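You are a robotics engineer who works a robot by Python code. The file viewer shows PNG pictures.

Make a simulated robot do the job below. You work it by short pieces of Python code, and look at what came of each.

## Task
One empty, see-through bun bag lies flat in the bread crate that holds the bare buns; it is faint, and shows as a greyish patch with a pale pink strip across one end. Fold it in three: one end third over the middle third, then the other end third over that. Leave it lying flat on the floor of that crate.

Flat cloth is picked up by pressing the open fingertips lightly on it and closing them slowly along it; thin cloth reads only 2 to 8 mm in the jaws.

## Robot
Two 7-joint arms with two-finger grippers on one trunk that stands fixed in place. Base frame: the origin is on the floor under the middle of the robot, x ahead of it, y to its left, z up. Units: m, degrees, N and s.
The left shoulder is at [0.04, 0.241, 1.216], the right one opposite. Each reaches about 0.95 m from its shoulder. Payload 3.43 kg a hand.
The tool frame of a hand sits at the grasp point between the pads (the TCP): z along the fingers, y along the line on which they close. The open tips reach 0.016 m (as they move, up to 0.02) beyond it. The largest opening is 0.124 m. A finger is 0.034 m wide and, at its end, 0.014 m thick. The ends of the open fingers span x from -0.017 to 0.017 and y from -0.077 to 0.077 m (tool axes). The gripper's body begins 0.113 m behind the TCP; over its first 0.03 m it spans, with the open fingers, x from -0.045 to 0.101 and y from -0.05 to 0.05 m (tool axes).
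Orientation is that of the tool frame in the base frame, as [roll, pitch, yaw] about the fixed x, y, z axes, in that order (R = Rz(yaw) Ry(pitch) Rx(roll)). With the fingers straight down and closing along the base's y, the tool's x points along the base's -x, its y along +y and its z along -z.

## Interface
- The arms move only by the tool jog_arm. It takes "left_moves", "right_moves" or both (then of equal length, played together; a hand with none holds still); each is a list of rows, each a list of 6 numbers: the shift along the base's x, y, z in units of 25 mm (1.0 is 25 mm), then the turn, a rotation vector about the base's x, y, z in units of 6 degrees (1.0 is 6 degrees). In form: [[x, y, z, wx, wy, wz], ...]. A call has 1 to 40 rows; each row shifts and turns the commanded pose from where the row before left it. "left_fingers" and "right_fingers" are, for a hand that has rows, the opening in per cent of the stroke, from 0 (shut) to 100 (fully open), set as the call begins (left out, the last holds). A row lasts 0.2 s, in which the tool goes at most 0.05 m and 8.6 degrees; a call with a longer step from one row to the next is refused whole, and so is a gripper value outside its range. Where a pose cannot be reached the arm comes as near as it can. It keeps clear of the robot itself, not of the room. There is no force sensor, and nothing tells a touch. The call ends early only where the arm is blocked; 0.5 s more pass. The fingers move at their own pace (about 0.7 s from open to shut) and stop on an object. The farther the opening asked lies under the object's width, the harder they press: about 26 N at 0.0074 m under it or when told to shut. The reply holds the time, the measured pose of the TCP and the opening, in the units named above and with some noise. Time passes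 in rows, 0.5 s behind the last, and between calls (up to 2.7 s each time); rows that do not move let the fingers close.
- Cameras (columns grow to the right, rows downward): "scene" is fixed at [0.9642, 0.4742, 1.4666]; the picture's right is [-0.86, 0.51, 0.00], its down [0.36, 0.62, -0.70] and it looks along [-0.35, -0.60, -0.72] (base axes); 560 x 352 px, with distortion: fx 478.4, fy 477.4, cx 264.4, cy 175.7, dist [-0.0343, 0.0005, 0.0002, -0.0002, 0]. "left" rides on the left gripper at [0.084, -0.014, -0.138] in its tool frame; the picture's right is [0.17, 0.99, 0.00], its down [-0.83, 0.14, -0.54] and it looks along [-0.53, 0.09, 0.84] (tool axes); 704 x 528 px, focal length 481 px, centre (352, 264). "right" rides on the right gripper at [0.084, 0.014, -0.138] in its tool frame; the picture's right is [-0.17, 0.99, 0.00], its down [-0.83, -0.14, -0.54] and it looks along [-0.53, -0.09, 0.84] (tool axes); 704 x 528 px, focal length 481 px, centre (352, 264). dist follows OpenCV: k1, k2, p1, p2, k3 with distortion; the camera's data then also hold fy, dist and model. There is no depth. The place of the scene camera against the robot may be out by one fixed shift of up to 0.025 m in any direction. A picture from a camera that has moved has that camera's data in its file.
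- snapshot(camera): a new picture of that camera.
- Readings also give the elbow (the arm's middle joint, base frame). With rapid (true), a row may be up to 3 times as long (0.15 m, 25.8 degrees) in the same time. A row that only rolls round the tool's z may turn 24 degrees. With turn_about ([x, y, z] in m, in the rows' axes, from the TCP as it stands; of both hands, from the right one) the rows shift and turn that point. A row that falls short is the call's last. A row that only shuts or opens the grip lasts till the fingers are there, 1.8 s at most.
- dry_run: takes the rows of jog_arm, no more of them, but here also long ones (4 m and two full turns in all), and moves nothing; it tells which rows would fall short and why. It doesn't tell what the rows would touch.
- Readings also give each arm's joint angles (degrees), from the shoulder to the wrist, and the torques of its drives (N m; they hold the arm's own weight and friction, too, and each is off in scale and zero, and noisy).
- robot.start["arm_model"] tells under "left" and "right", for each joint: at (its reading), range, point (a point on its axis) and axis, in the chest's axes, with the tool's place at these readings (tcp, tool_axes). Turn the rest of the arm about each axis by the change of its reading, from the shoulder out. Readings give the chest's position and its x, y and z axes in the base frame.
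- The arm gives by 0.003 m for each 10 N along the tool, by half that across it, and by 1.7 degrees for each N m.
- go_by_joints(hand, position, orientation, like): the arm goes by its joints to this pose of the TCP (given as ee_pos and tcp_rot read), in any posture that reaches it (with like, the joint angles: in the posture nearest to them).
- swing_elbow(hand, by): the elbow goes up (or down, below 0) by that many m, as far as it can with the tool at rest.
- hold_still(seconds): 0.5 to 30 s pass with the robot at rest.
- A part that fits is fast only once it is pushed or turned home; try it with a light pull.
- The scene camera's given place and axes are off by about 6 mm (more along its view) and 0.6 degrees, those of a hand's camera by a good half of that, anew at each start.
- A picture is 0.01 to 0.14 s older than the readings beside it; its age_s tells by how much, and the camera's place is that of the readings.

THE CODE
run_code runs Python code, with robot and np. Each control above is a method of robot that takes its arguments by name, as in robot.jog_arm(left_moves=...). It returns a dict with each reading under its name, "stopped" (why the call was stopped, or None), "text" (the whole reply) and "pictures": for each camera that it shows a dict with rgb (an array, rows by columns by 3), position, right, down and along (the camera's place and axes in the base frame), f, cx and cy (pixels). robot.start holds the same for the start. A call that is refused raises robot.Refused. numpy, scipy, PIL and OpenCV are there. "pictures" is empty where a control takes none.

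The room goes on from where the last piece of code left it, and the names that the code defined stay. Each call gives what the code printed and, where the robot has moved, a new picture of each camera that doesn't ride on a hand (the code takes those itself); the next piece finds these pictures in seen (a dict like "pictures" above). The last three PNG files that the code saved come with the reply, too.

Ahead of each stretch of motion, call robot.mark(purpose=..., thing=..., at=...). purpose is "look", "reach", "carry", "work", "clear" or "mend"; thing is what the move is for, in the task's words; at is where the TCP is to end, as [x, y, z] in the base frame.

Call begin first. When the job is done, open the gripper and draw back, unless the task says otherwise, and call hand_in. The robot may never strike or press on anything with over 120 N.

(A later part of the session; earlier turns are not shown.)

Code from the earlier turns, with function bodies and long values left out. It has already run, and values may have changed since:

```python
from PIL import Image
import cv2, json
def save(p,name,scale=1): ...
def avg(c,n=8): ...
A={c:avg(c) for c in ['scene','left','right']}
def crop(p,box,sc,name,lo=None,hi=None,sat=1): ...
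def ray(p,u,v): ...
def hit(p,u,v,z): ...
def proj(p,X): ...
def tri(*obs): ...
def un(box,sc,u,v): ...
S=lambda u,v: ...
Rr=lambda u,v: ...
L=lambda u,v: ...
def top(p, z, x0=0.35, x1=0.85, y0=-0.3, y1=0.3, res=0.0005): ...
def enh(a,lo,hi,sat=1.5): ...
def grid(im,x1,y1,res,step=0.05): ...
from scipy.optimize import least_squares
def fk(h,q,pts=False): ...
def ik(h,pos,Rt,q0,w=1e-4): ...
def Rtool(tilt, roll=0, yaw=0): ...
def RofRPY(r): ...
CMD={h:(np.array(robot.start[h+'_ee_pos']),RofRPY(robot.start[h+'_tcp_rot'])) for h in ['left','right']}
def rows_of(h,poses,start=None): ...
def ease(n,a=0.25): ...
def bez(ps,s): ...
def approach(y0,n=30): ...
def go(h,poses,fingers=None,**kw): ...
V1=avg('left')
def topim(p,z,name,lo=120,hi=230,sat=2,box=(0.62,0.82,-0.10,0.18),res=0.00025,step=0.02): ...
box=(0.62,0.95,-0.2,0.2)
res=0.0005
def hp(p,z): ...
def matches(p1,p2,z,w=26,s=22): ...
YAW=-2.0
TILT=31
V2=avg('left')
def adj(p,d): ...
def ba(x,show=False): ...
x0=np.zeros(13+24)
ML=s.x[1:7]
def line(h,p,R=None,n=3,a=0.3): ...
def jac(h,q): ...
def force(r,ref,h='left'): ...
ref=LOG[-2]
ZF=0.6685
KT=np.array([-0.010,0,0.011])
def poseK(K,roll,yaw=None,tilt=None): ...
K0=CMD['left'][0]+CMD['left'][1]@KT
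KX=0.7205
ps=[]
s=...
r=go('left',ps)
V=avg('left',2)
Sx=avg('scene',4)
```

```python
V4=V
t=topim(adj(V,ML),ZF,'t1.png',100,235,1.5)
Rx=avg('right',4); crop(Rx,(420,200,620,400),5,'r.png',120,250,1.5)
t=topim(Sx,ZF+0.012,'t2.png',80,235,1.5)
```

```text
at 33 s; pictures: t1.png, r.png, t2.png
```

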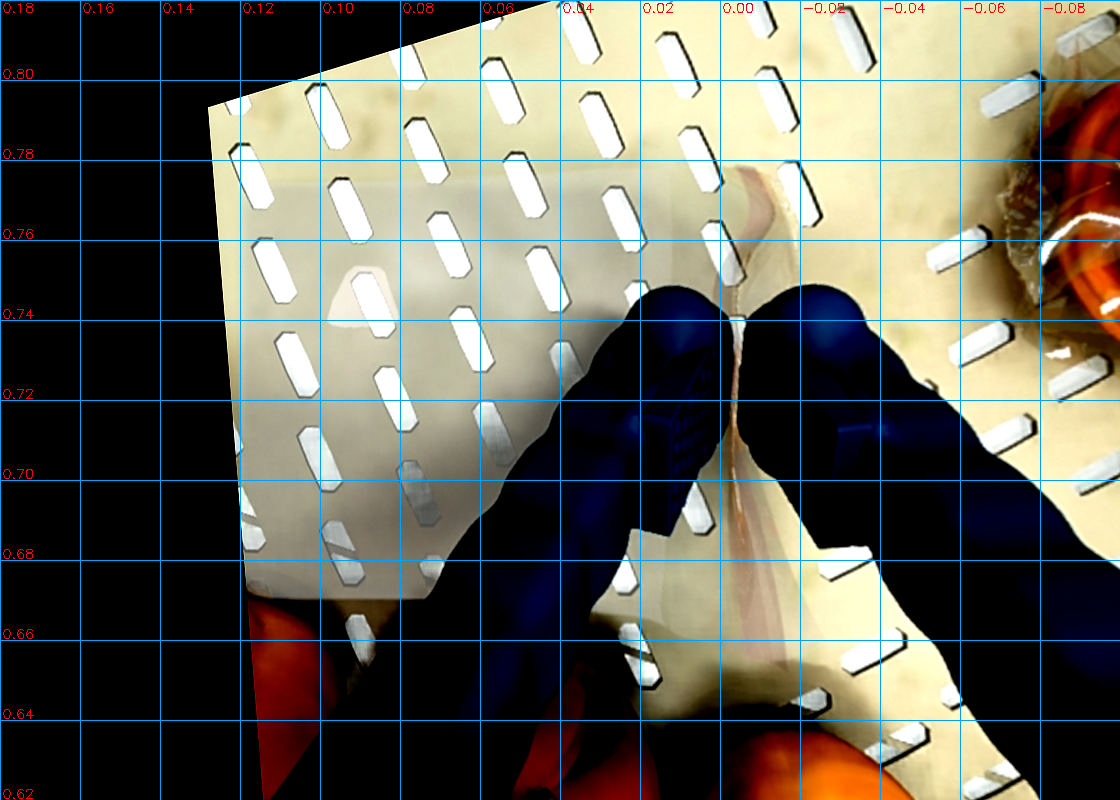

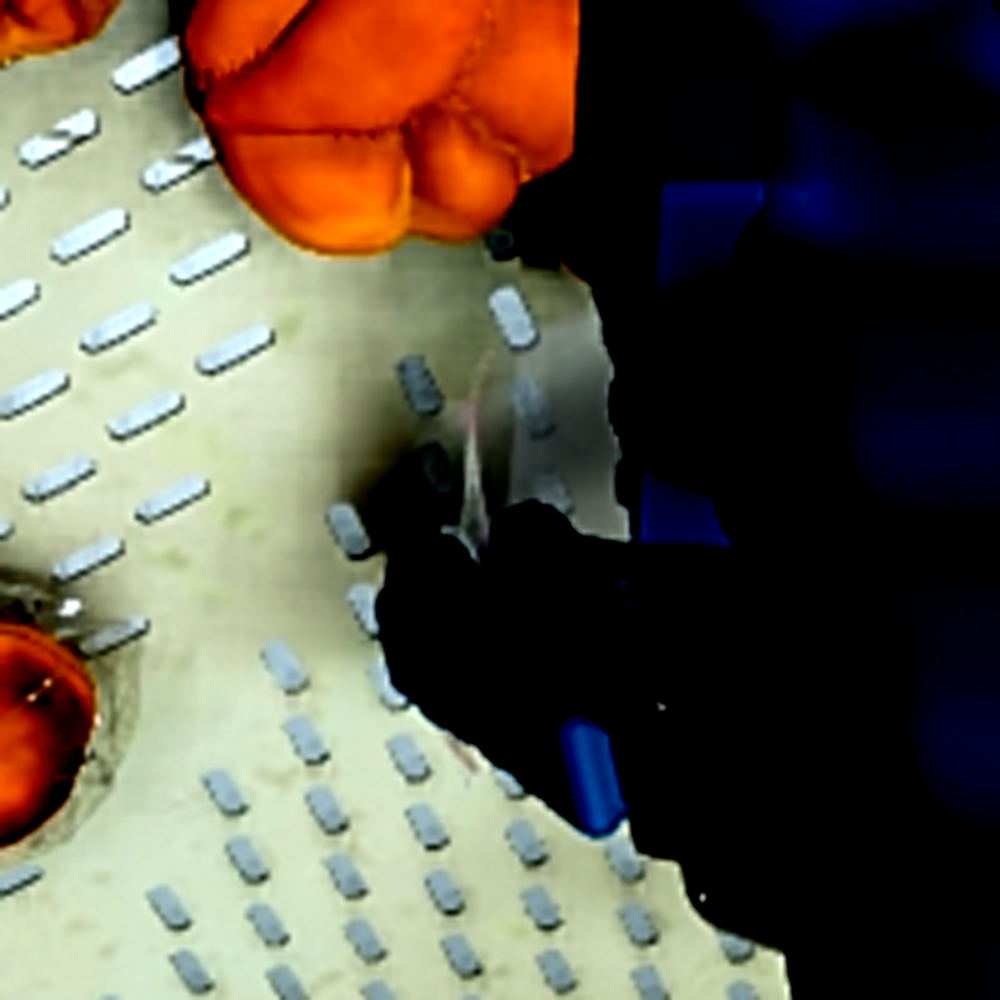

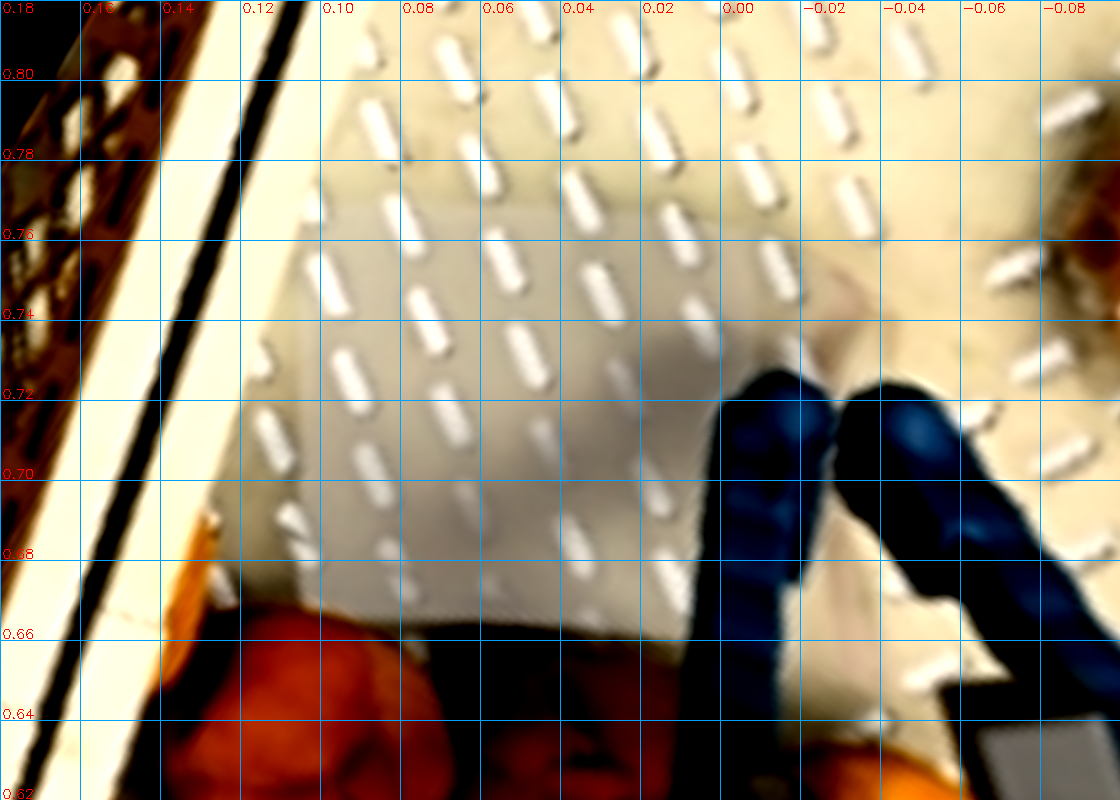

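```python
MR=s.x[7:13] if hasattr(s,'x') else None
if MR is None:
    sol=least_squares(ba,x0,loss='soft_l1',x_scale=0.001); MR=sol.x[7:13]; ML=sol.x[1:7]
R0a=adj(A['right'],MR); V1a=adj(V1,ML); L0a=adj(A['left'],ML)
def hp(p,z):
    t=top(p,z,*box,res); g=t[...,2]-t[...,0]
    ok=(t[...,1]>120)&(t[...,2]>100)
    g=cv2.GaussianBlur(g,(0,0),2.5)-cv2.GaussianBlur(g,(0,0),10)
    return g.astype(np.float32),ok
box=(0.55,1.02,-0.3,0.2)
S0=dict(A['scene']); 
# first shift from slot triangulation
X,_=tri((R0a,*Rr(188,278)[1:]),(L0a,*L(218,200)[1:])); X=hit(R0a,*Rr(188,278)[1:],ZF)
S1=dict(S0); S1['position']=np.array(S0['position'])+(X-hit(S0,*S(460,205)[1:],ZF)); print(S1['position'])
mm=matches(R0a,S1,ZF,s=14)+matches(V1a,S1,ZF,s=14); print(len(mm))
# ball centres of the left hand in scene picture now
Bl=[np.array(r['left_ee_pos'])+RofRPY(r['left_tcp_rot'])@np.array([0.009,yy,0.012]) for yy in (-0.012,0.012)]
Buv=[un((190,190),7,400,447),un((190,190),7,362,367)]
def fs(d):
    q=adj(S0,d); e=[(proj(q,a[2])-a[1])/0.4 for a in mm]
    e+=[(proj(q,b)-np.array(u))/1.5 for b,u in zip(Bl,Buv)]
    return np.r_[np.ravel(e),d[:3]/0.015,d[3:]/0.01]
so=least_squares(fs,np.zeros(6),loss='soft_l1',x_scale=0.001); MS=so.x; print(MS,np.std(so.fun[:-10])*0.4,so.fun[-10:-6]*1.5)
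Sx=avg('scene',16)
V=avg('left',6)
t=topim(adj(Sx,MS),ZF,'t2.png',110,225,1.5,box=(0.61,0.81,-0.08,0.16),res=0.00022)
t=topim(adj(V,ML),ZF,'t1.png',130,240,1.5,box=(0.61,0.81,-0.08,0.16),res=0.00022)
print(adj(V,ML)['position'],adj(Sx,MS)['position'])
```

```text
[0.97416747 0.49588194 1.4666    ]
835
[ 0.01054638  0.01258273  0.00602611 -0.00765662 -0.0086132   0.00662684] 0.22660419036851362 [-1.43459502  2.37008462 -1.7926379   2.79544297]
[0.72926439 0.07521703 0.86453047] [0.95756435 0.48371764 1.45351382]
at 45 s; pictures: t2.png, t1.png
```

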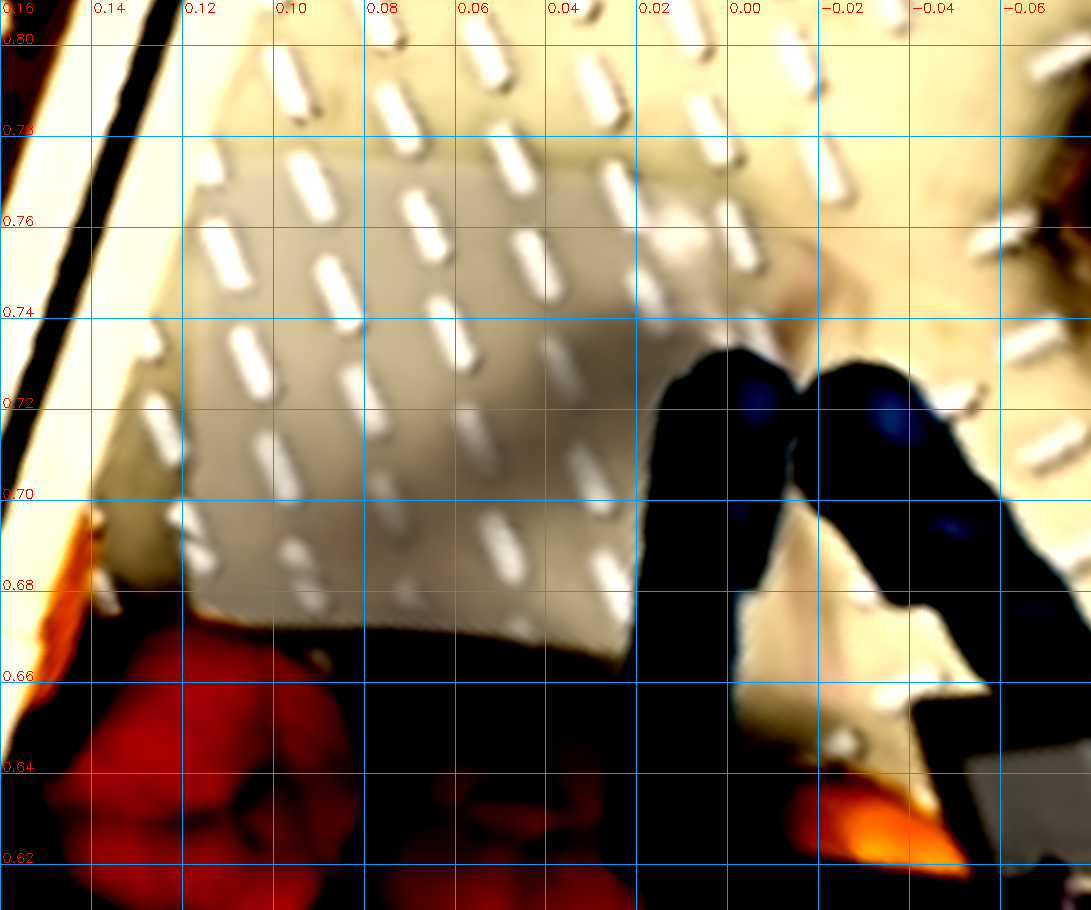

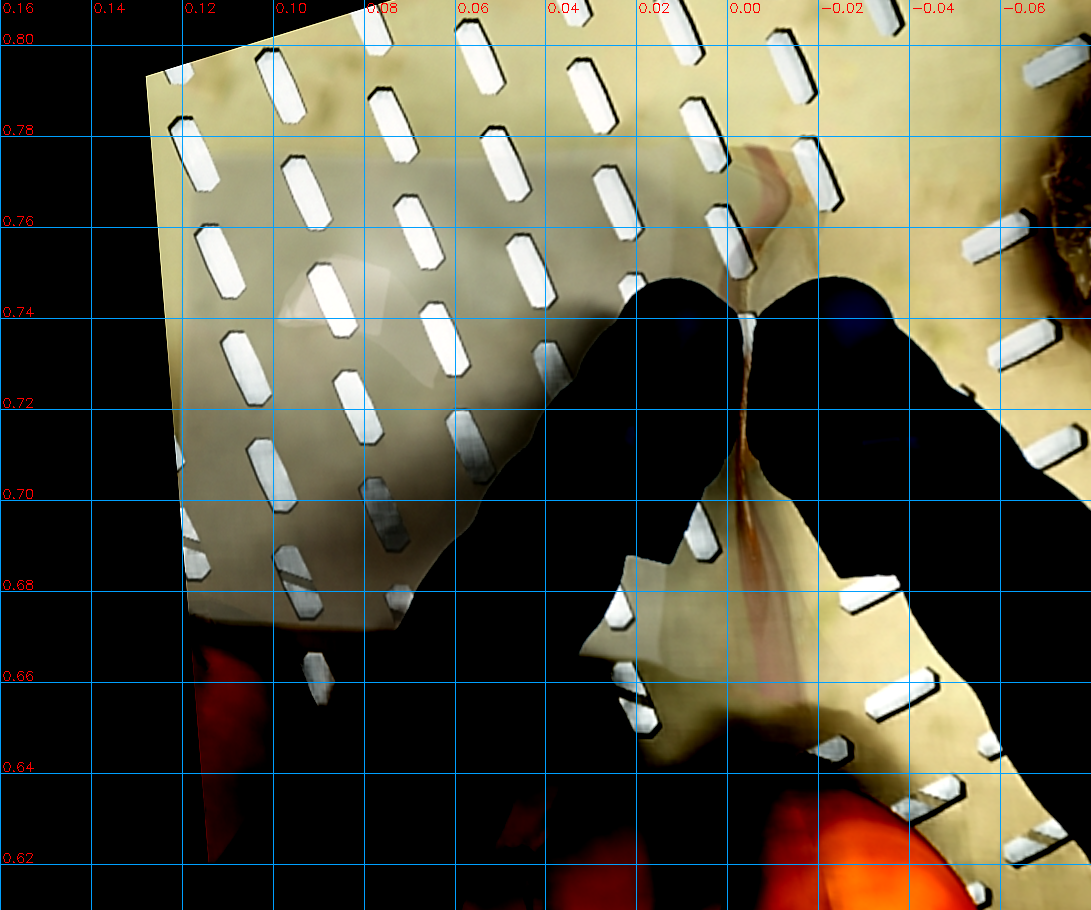

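```python
Va=V
rr=robot.hold_still(seconds=10); print(rr['time_s'],rr['left_opening'])
Vb=avg('left',4)
crop(V4,(0,40,420,440),2.4,'a.png',100,235,1.5);crop(Va,(0,40,420,440),2.4,'b.png',100,235,1.5);crop(Vb,(0,40,420,440),2.4,'c.png',100,235,1.5)
```

```text
58.0 0.0014
at 60 s; pictures: scene, a.png, b.png, c.png
```

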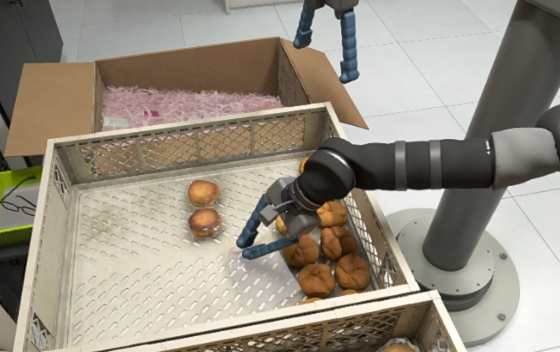

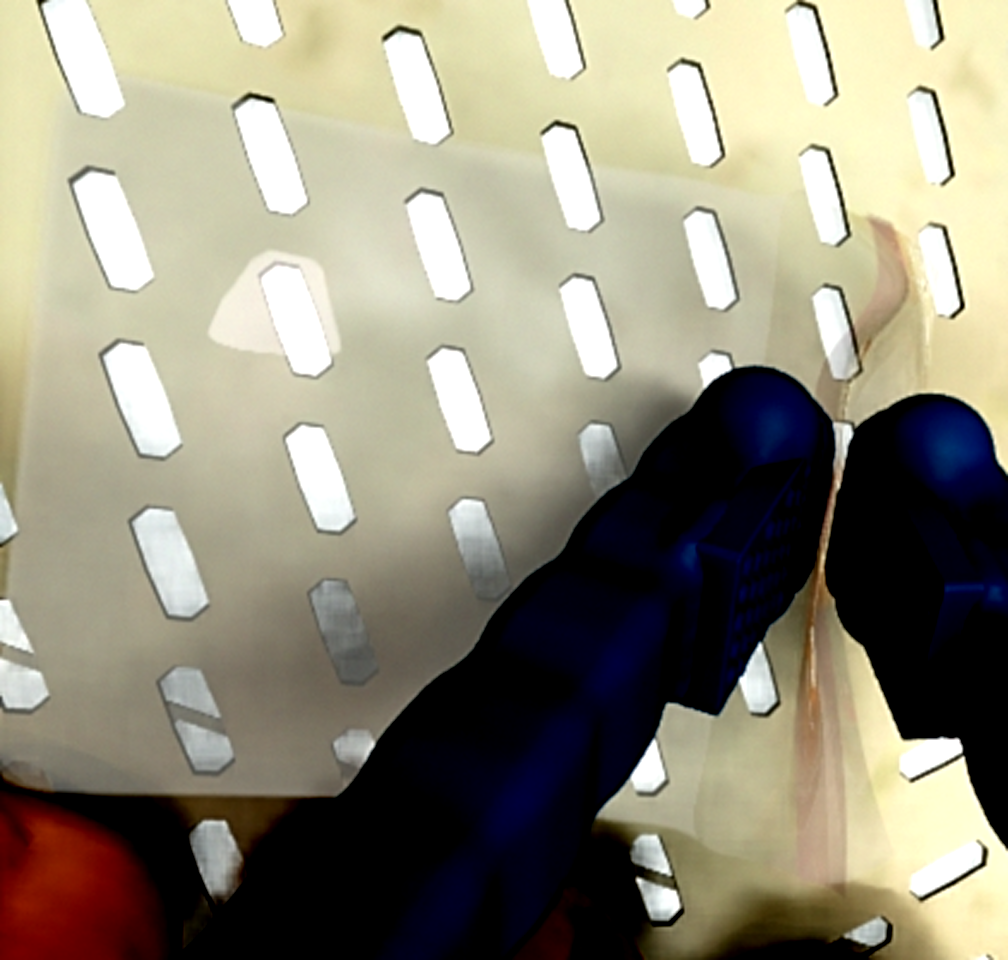

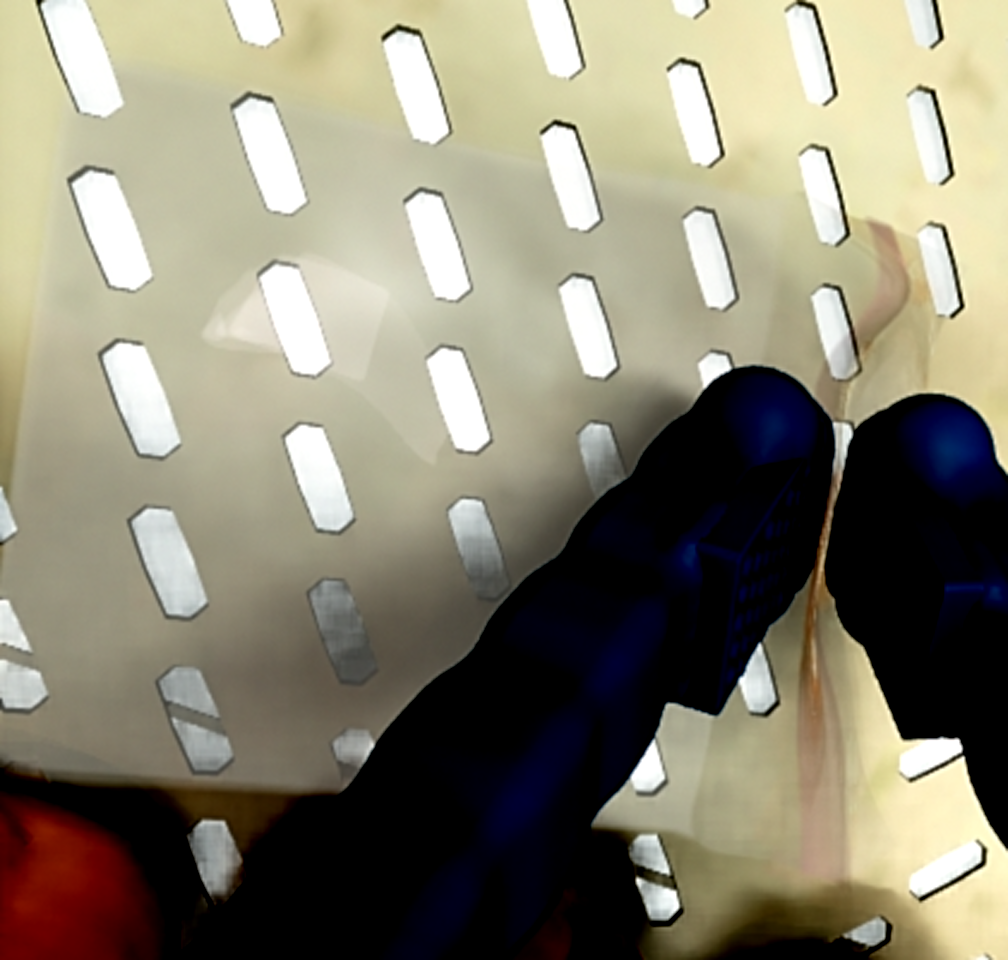

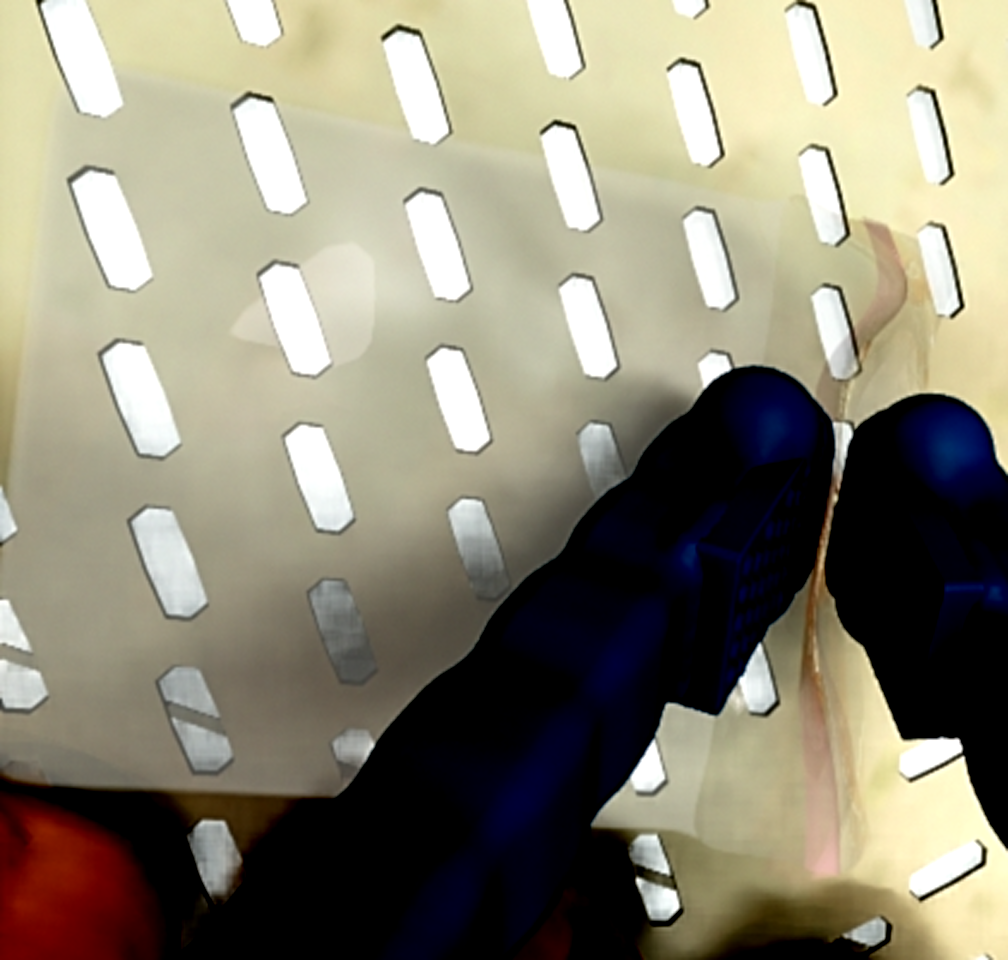

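```python
Vc=avg('left',2); Rc=avg('right',4); Sc=avg('scene',6)
crop(Vc,(240,300,420,440),6,'a.png',120,235,2.5)
crop(Rc,(470,230,560,370),7,'b.png',40,200,2.5)
crop(Sc,(215,210,295,280),12,'c.png',100,235,2.5)
```

```text
at 62 s; pictures: a.png, b.png, c.png
```

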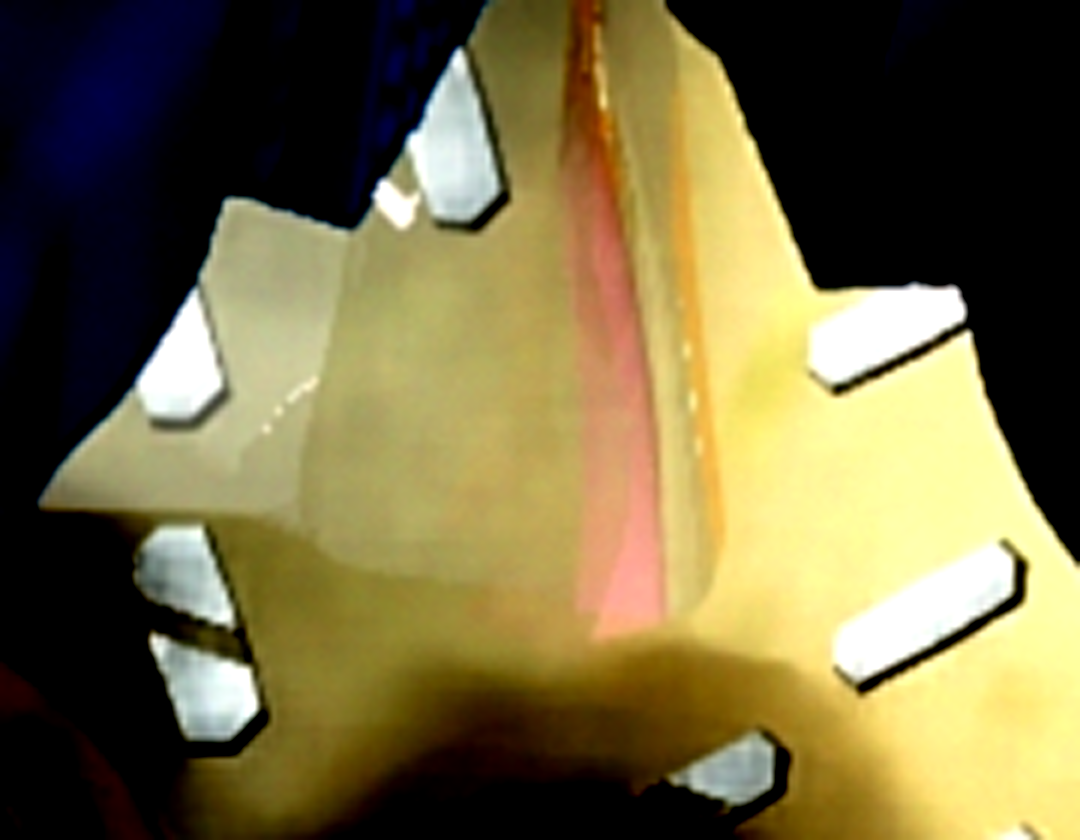

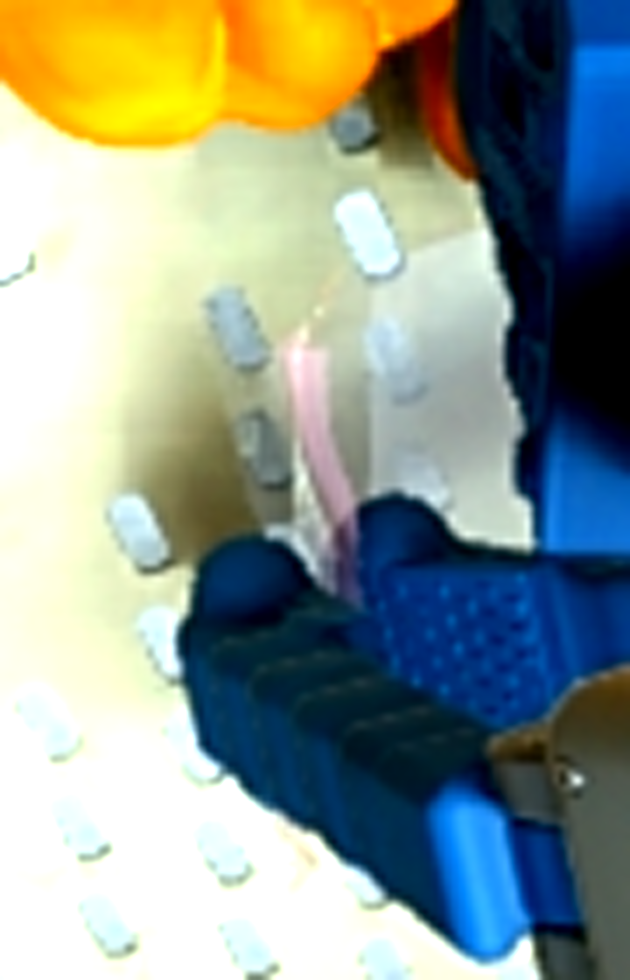

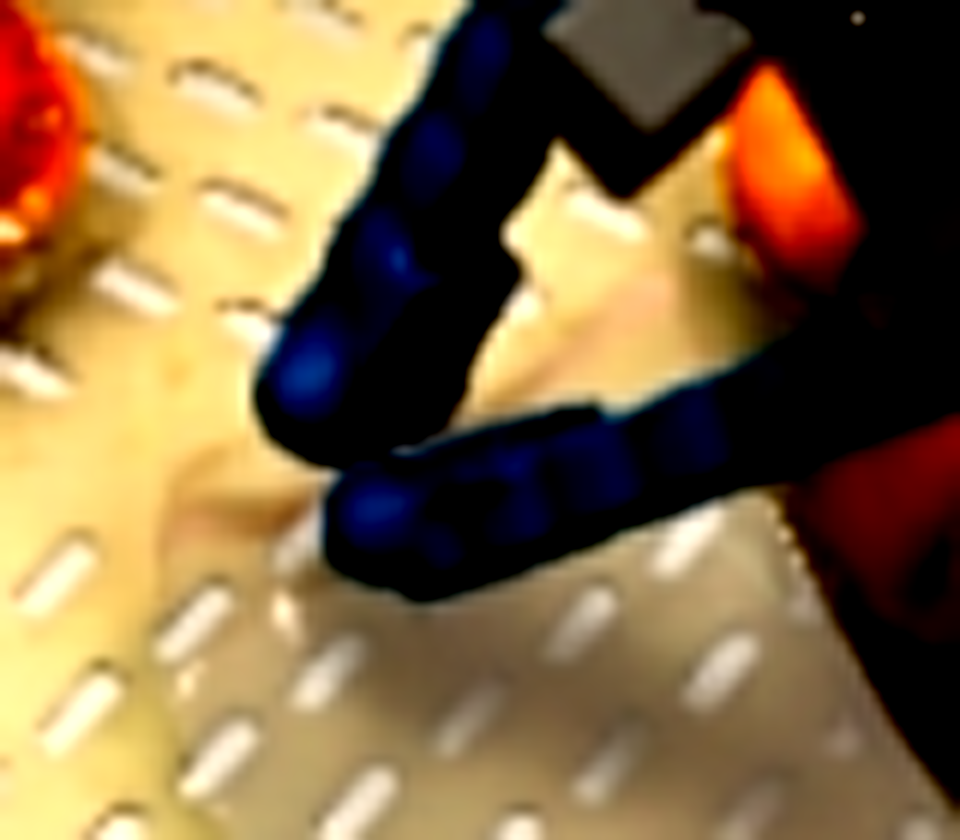

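```python
a_=lambda u,v:(adj(Vc,ML),*un((240,300),6,u,v)); b_=lambda u,v:(adj(Rc,MR),*un((470,230),7,u,v)); c_=lambda u,v:(adj(Sc,MS),*un((215,210),12,u,v))
for n,o in [('pink near',[a_(630,630),b_(305,350),c_(665,290)]),('lip near',[a_(300,520),b_(372,282)]),('pink far',[(adj(Vc,ML),*un((0,40),2.4,878,222)),c_(175,535)])]:
    X,e=tri(*o); print(n,np.round(X,4),'h',round((X[2]-ZF)*1000,1),np.round(e,4))
for u,v in [(50,508),(150,512),(250,520)]:
    # near edge: intersect left ray with plane from right view's edge line
    o,d=ray(*a_(u,v)); o2,d1=ray(*b_(372,282)); _,d2=ray(*b_(475,232)); nrm=np.cross(d1,d2); X=o+d*((o2-o)@nrm)/(d@nrm); print(np.round(X,4),round((X[2]-ZF)*1000,1))
```

```text
pink near [0.6721 0.0039 0.7071] h 38.6 [0.0015 0.001  0.0008]
lip near [0.6729 0.0192 0.6902] h 21.7 [0.0019 0.0019]
pink far [0.7657 0.0142 0.7189] h 50.4 [0.0007 0.0007]
[0.6706 0.0354 0.6839] 15.4
[0.6713 0.0296 0.6865] 18.0
[0.6717 0.0238 0.6894] 20.9
at 62 s; pictures: none, as the robot has not moved
```

```python
# buns as ellipsoids fitted from outline circles (centre u,v, radius px) in several views
def bunfit(obs):
    X,e=tri(*[(p,u,v) for p,u,v,_ in obs]); rad=np.mean([rr*np.linalg.norm(X-p['position'])/p['f']*np.dot(ray(p,u,v)[1],p['along']) for p,u,v,rr in obs]); return np.round(X,3),round(rad,3),np.round(e,3)
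Sa=adj(A['scene'],MS)
print(bunfit([(V1a,140/1.6,420/1.6,112/1.6),(L0a,231,203,34),(Sa,317,281,17.5)]))
print(bunfit([(V1a,538/1.6,585/1.6,110/1.6),(R0a,497,212,38),(Sa,294,221,16.5)]))
print(bunfit([(L0a,283,255,33),(V1a,-10,243/1.6,70)]))
print(bunfit([(L0a,159,176,36),(Sa,300.5,250,17)]))
print(bunfit([(V1a,877/1.6,164/1.6,96/1.6),(R0a,410,347,27),(Sa,205,222,15.5)]))
print('top crease',tri((V1a,133/1.6,455/1.6),(L0a,222,212)),tri((V1a,546/1.6,587/1.6),(L0a,78,146),(R0a,501,226)))
# draw tool-frame wire boxes on the scene picture
def drawbox(im,p,pose,lo,hi,sc,off,col):
    import itertools
    c=np.array(list(itertools.product(*zip(lo,hi)))); uv=(proj(p,pose[0]+c@pose[1].T)+0.5-np.array(off))*sc
    for i in range(8):
        for j in range(i):
            if (c[i]!=c[j]).sum()==1: cv2.line(im,tuple(uv[i].astype(int)),tuple(uv[j].astype(int)),col,1)
im=cv2.resize(np.clip(A['scene']['rgb'][0:230,380:560]*1.5,0,255).astype(np.uint8),None,fx=5,fy=5,interpolation=cv2.INTER_CUBIC)
pose=(np.array(robot.start['left_ee_pos']),RofRPY(robot.start['left_tcp_rot']))
drawbox(im,Sa,pose,(-0.025,-0.062,-0.17),(0.025,0.062,-0.125),5,(380,0),(255,0,0))
drawbox(im,Sa,pose,(-0.045,-0.018,-0.15),(-0.02,0.018,-0.113),5,(380,0),(0,255,0))
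drawbox(im,Sa,pose,(-0.017,0.062,0),(0.017,0.077,0.016),5,(380,0),(255,255,0))
drawbox(im,Sa,pose,(-0.017,-0.077,0),(0.017,-0.062,0.016),5,(380,0),(255,255,0))
Image.fromarray(im).save('a.png')
```

```text
(array([0.645, 0.126, 0.684]), np.float64(0.034), array([0.001, 0.001, 0.001]))
(array([ 0.607, -0.01 ,  0.687]), np.float64(0.036), array([0.001, 0.001, 0.001]))
(array([0.695, 0.183, 0.681]), np.float64(0.035), array([0.001, 0.001]))
(array([0.633, 0.054, 0.683]), np.float64(0.034), array([0.001, 0.001]))
(array([ 0.765, -0.101,  0.691]), np.float64(0.031), array([0.001, 0.001, 0.002]))
top crease (array([0.63940902, 0.11924386, 0.71002439]), [np.float64(0.003779376881362856), np.float64(0.003779376881362879)]) (array([ 0.61186892, -0.00998516,  0.70112493]), [np.float64(0.000910466289215273), np.float64(0.0019381160759648086), np.float64(0.0020532116014593134)])
at 62 s; pictures: a.png
```

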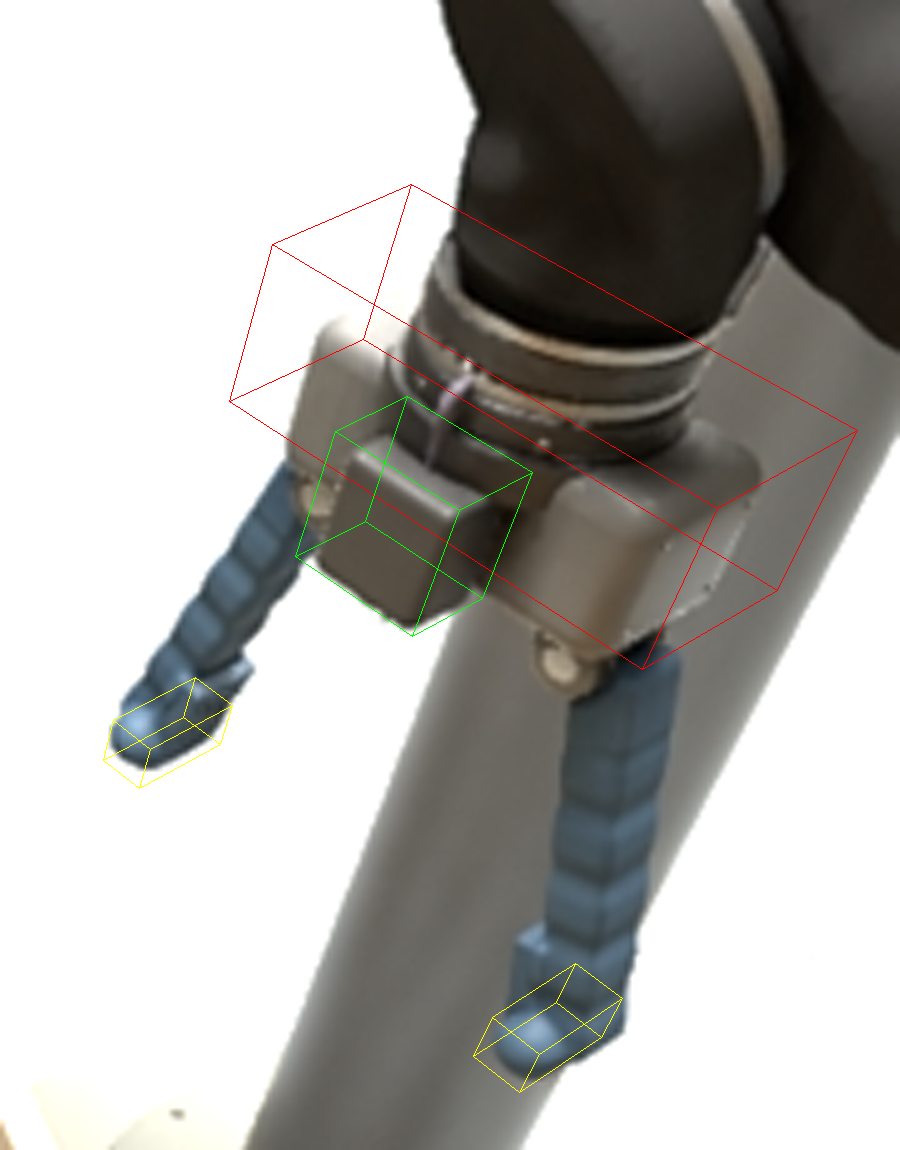

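```python
ST=dict(K=np.array([KX,0.008,0.701]),roll=18.,yaw=-1.,tilt=31.)
def kpath(ctrl,roll=None,yaw=None,tilt=None,n=8,a=0.3):
    s0=dict(ST); ps=[]
    roll=s0['roll'] if roll is None else roll; yaw=s0['yaw'] if yaw is None else yaw; tilt=s0['tilt'] if tilt is None else tilt
    for s in ease(n,a):
        ps.append(poseK(bez([s0['K']]+list(ctrl),s),s0['roll']+(roll-s0['roll'])*s,s0['yaw']+(yaw-s0['yaw'])*s,s0['tilt']+(tilt-s0['tilt'])*s))
    return ps,dict(K=np.array(ctrl[-1],float),roll=roll,yaw=yaw,tilt=tilt)
def kgo(ctrl,fingers=None,h='left',**kw):
    ps,st=kpath(ctrl,**kw); r=go(h,ps,fingers); ST.update(st); return r
def look(nl=1,ns=3):
    global V,Sx,Rx
    V=avg('left',nl); Sx=avg('scene',ns); Rx=avg('right',1)
    crop(V,(0,0,704,528),1.6,'l.png',70,240,1.6); crop(Sx,(190,170,340,310),7,'s.png',70,235,1.6); crop(Rx,(420,200,620,420),4.5,'r.png',60,250,1.6)
r=kgo([[0.722,0.008,0.73],[0.724,0.025,0.755]],roll=38,tilt=28,n=9)
look()
```

```text
t 64.7 stopped None pos [0.7296 0.0332 0.7666] err mm [ 1.8 -0.6  0.2] rot err [-0.15  0.18 -0.06] open 0.0014
   q [52.4, 18.0, -63.4, 56.9, 84.7, -44.0, -137.1] tq [20.31, -0.89, 10.91, 4.43, 0.27, 0.89, -0.12]
at 67 s; pictures: scene, l.png, s.png, r.png
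```

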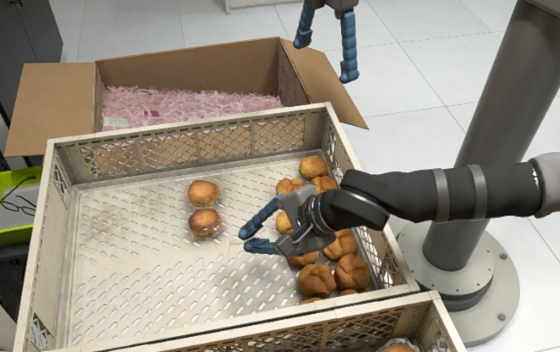

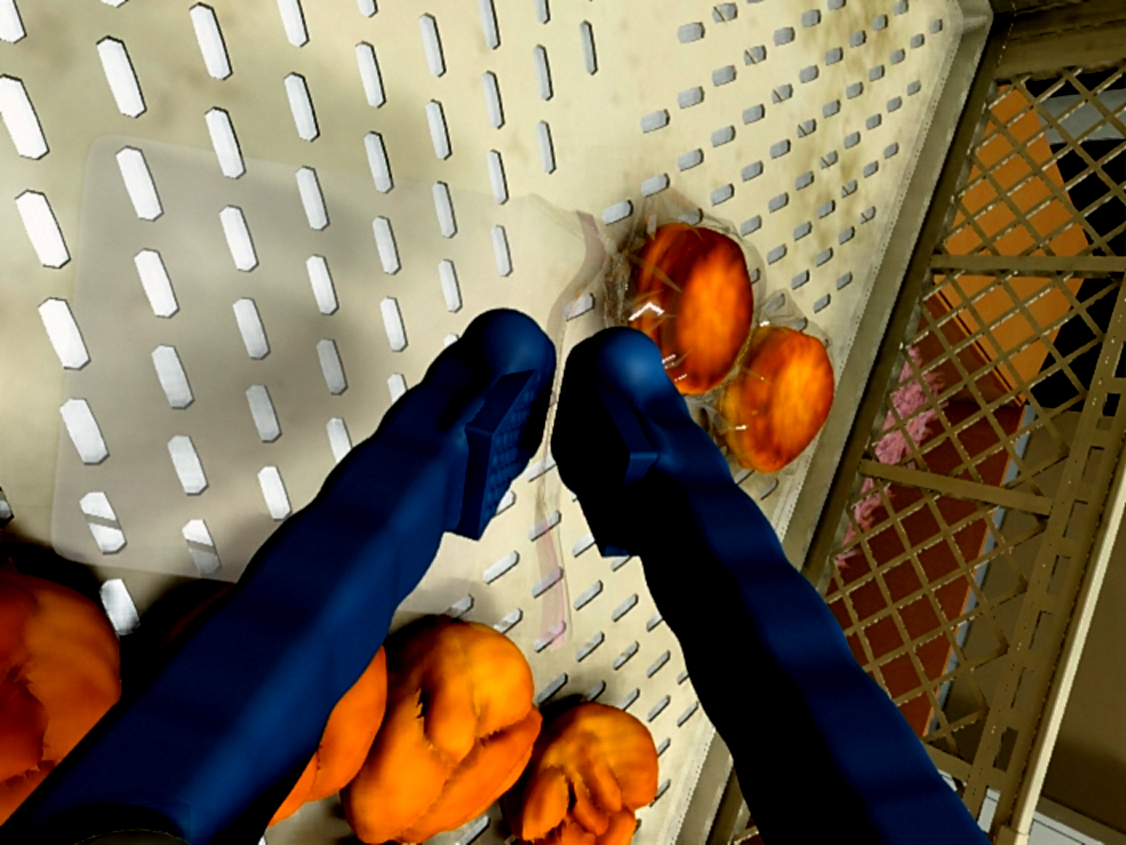

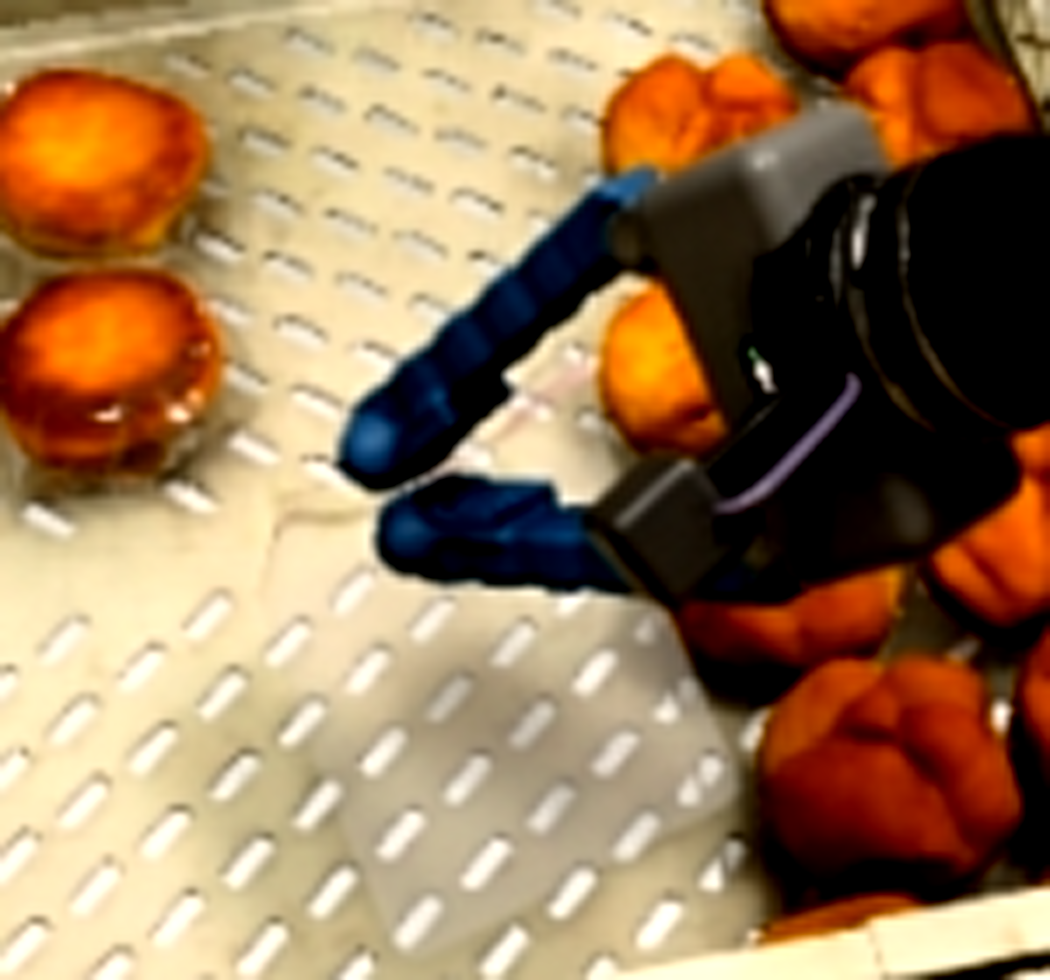

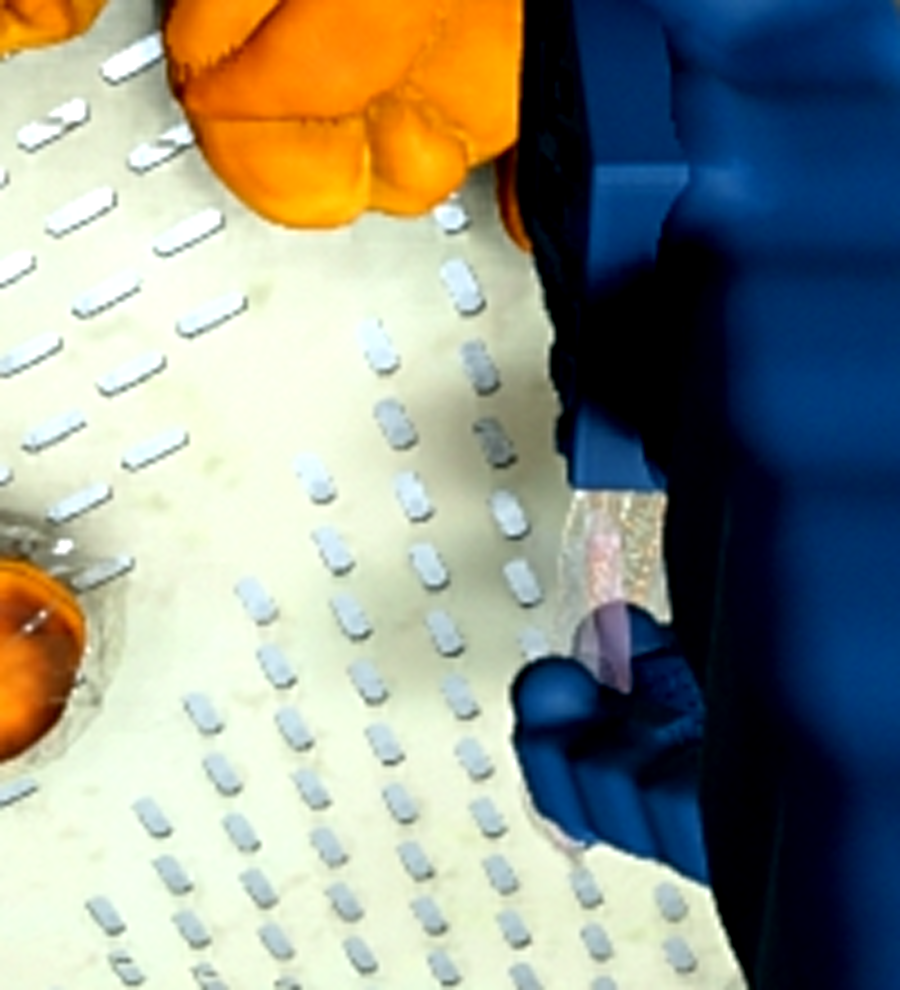

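```python
V5,S5=V,Sx
t=topim(adj(Sx,MS),ZF,'t2.png',110,225,1.5,box=(0.61,0.81,-0.10,0.14),res=0.00022)
t=topim(adj(V,ML),ZF,'t1.png',130,240,1.5,box=(0.61,0.81,-0.10,0.14),res=0.00022)
print(adj(V,ML)['position'])
```

```text
[0.74197224 0.14326675 0.88406521]
at 67 s; pictures: t2.png, t1.png
```

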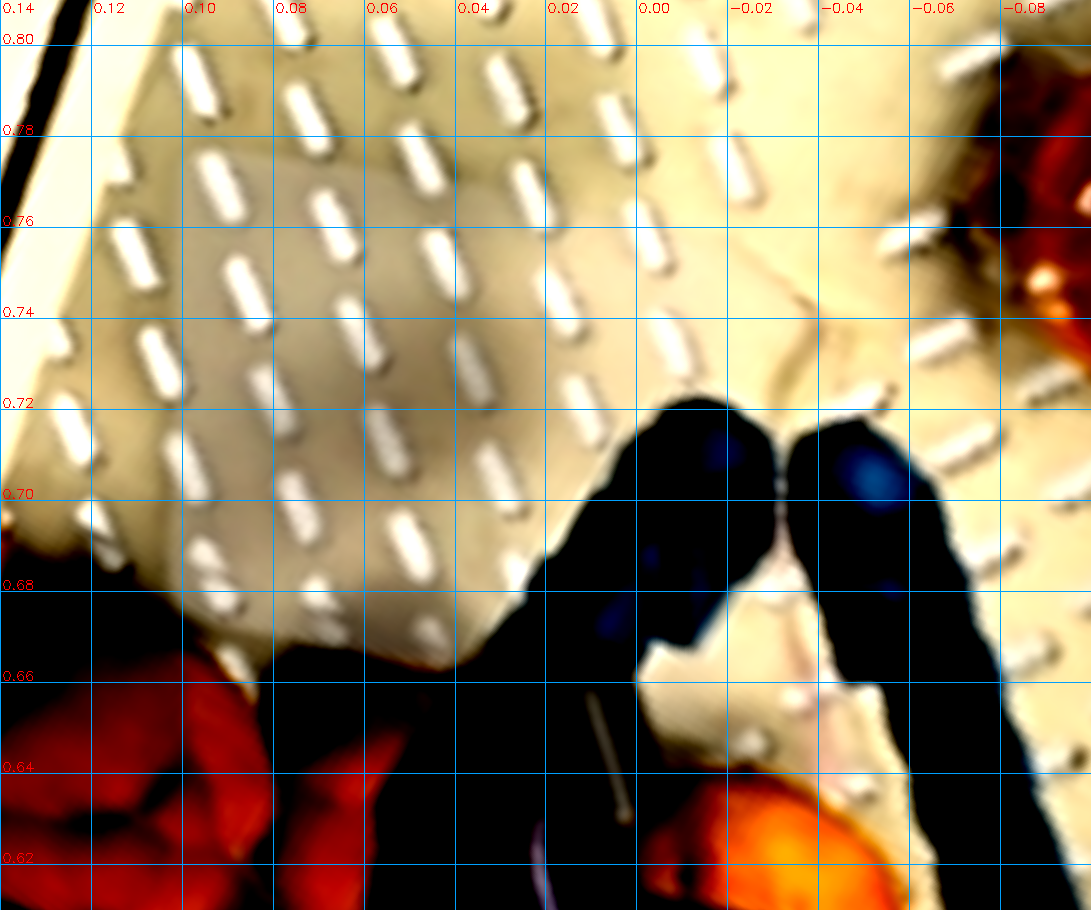

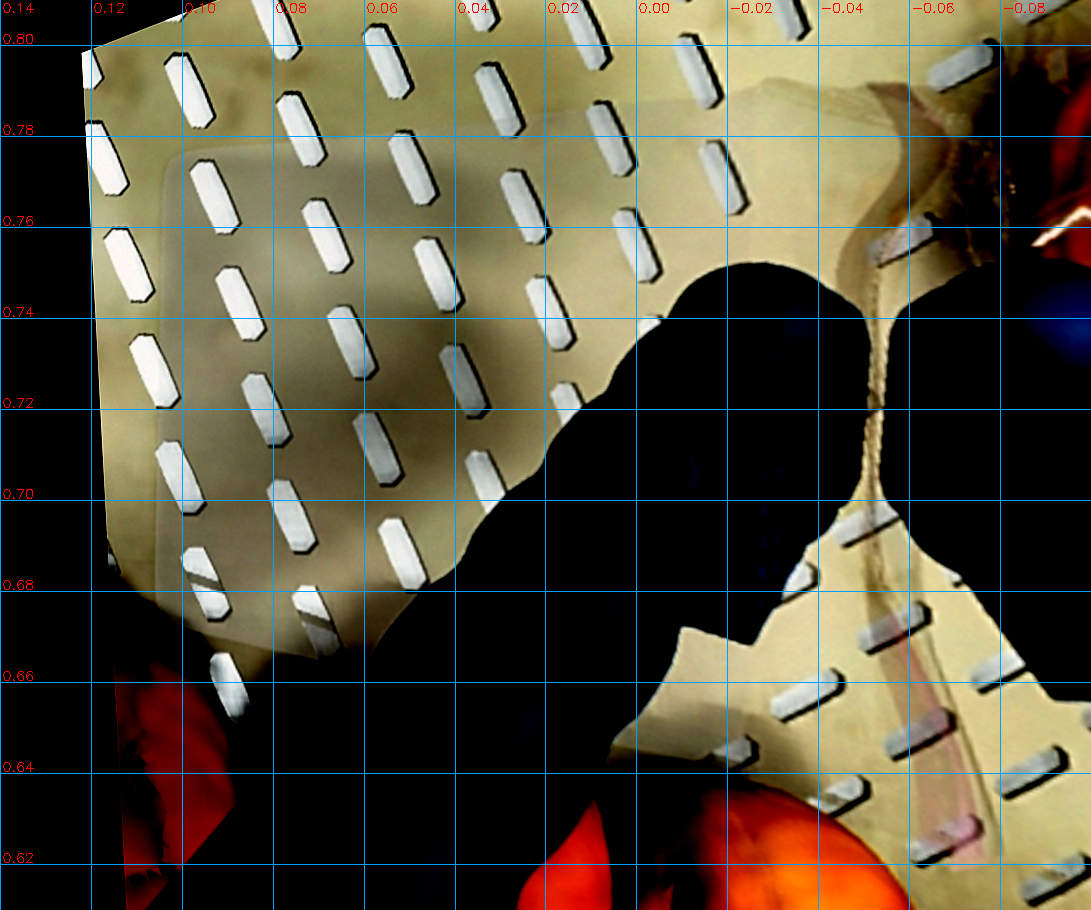

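```python
robot.mark(purpose='mend',thing='lay the bun bag back flat',at=[0.7235,-0.017,0.695])
r=kgo([[0.722,-0.014,0.722],[0.721,-0.017,0.679]],roll=0,tilt=31,yaw=-1,n=10)
robot.mark(purpose='clear',thing='pink end of the bun bag',at=[0.713,-0.012,0.725])
r=kgo([[0.721,-0.017,0.680]],fingers=22,n=2)
r=kgo([[0.719,-0.015,0.70],[0.708,-0.008,0.712]],n=4)
look(3,4)
t=topim(adj(V,ML),ZF,'t1.png',130,240,1.5,box=(0.61,0.81,-0.10,0.14),res=0.00022)
```

```text
t 69.7 stopped None pos [ 0.7251 -0.0161  0.6929] err mm [ 1.2  1.  -0.7] rot err [-0.17  0.3  -0.1 ] open 0.0014
   q [58.5, -6.8, -81.5, 31.8, 51.8, -56.6, -111.2] tq [21.36, -3.32, 5.93, 2.61, -0.17, 0.17, 0.0]
t 70.9 stopped None pos [ 0.7251 -0.016   0.693 ] err mm [ 1.2  1.1 -1.6] rot err [-0.17  0.3  -0.1 ] open 0.0274
   q [58.5, -6.8, -81.5, 31.8, 51.8, -56.7, -111.2] tq [21.36, -3.25, 6.35, 2.63, -0.13, 0.33, 0.01]
t 72.1 stopped None pos [ 0.7122 -0.0077  0.7279] err mm [1.3 0.4 1.3] rot err [-0.17  0.2  -0.1 ] open 0.0274
   q [58.8, 1.5, -80.3, 50.0, 52.2, -67.8, -102.4] tq [20.58, -2.55, 9.67, 3.44, -0.11, 0.08, -0.02]
at 72 s; pictures: scene, s.png, r.png, t1.png
```

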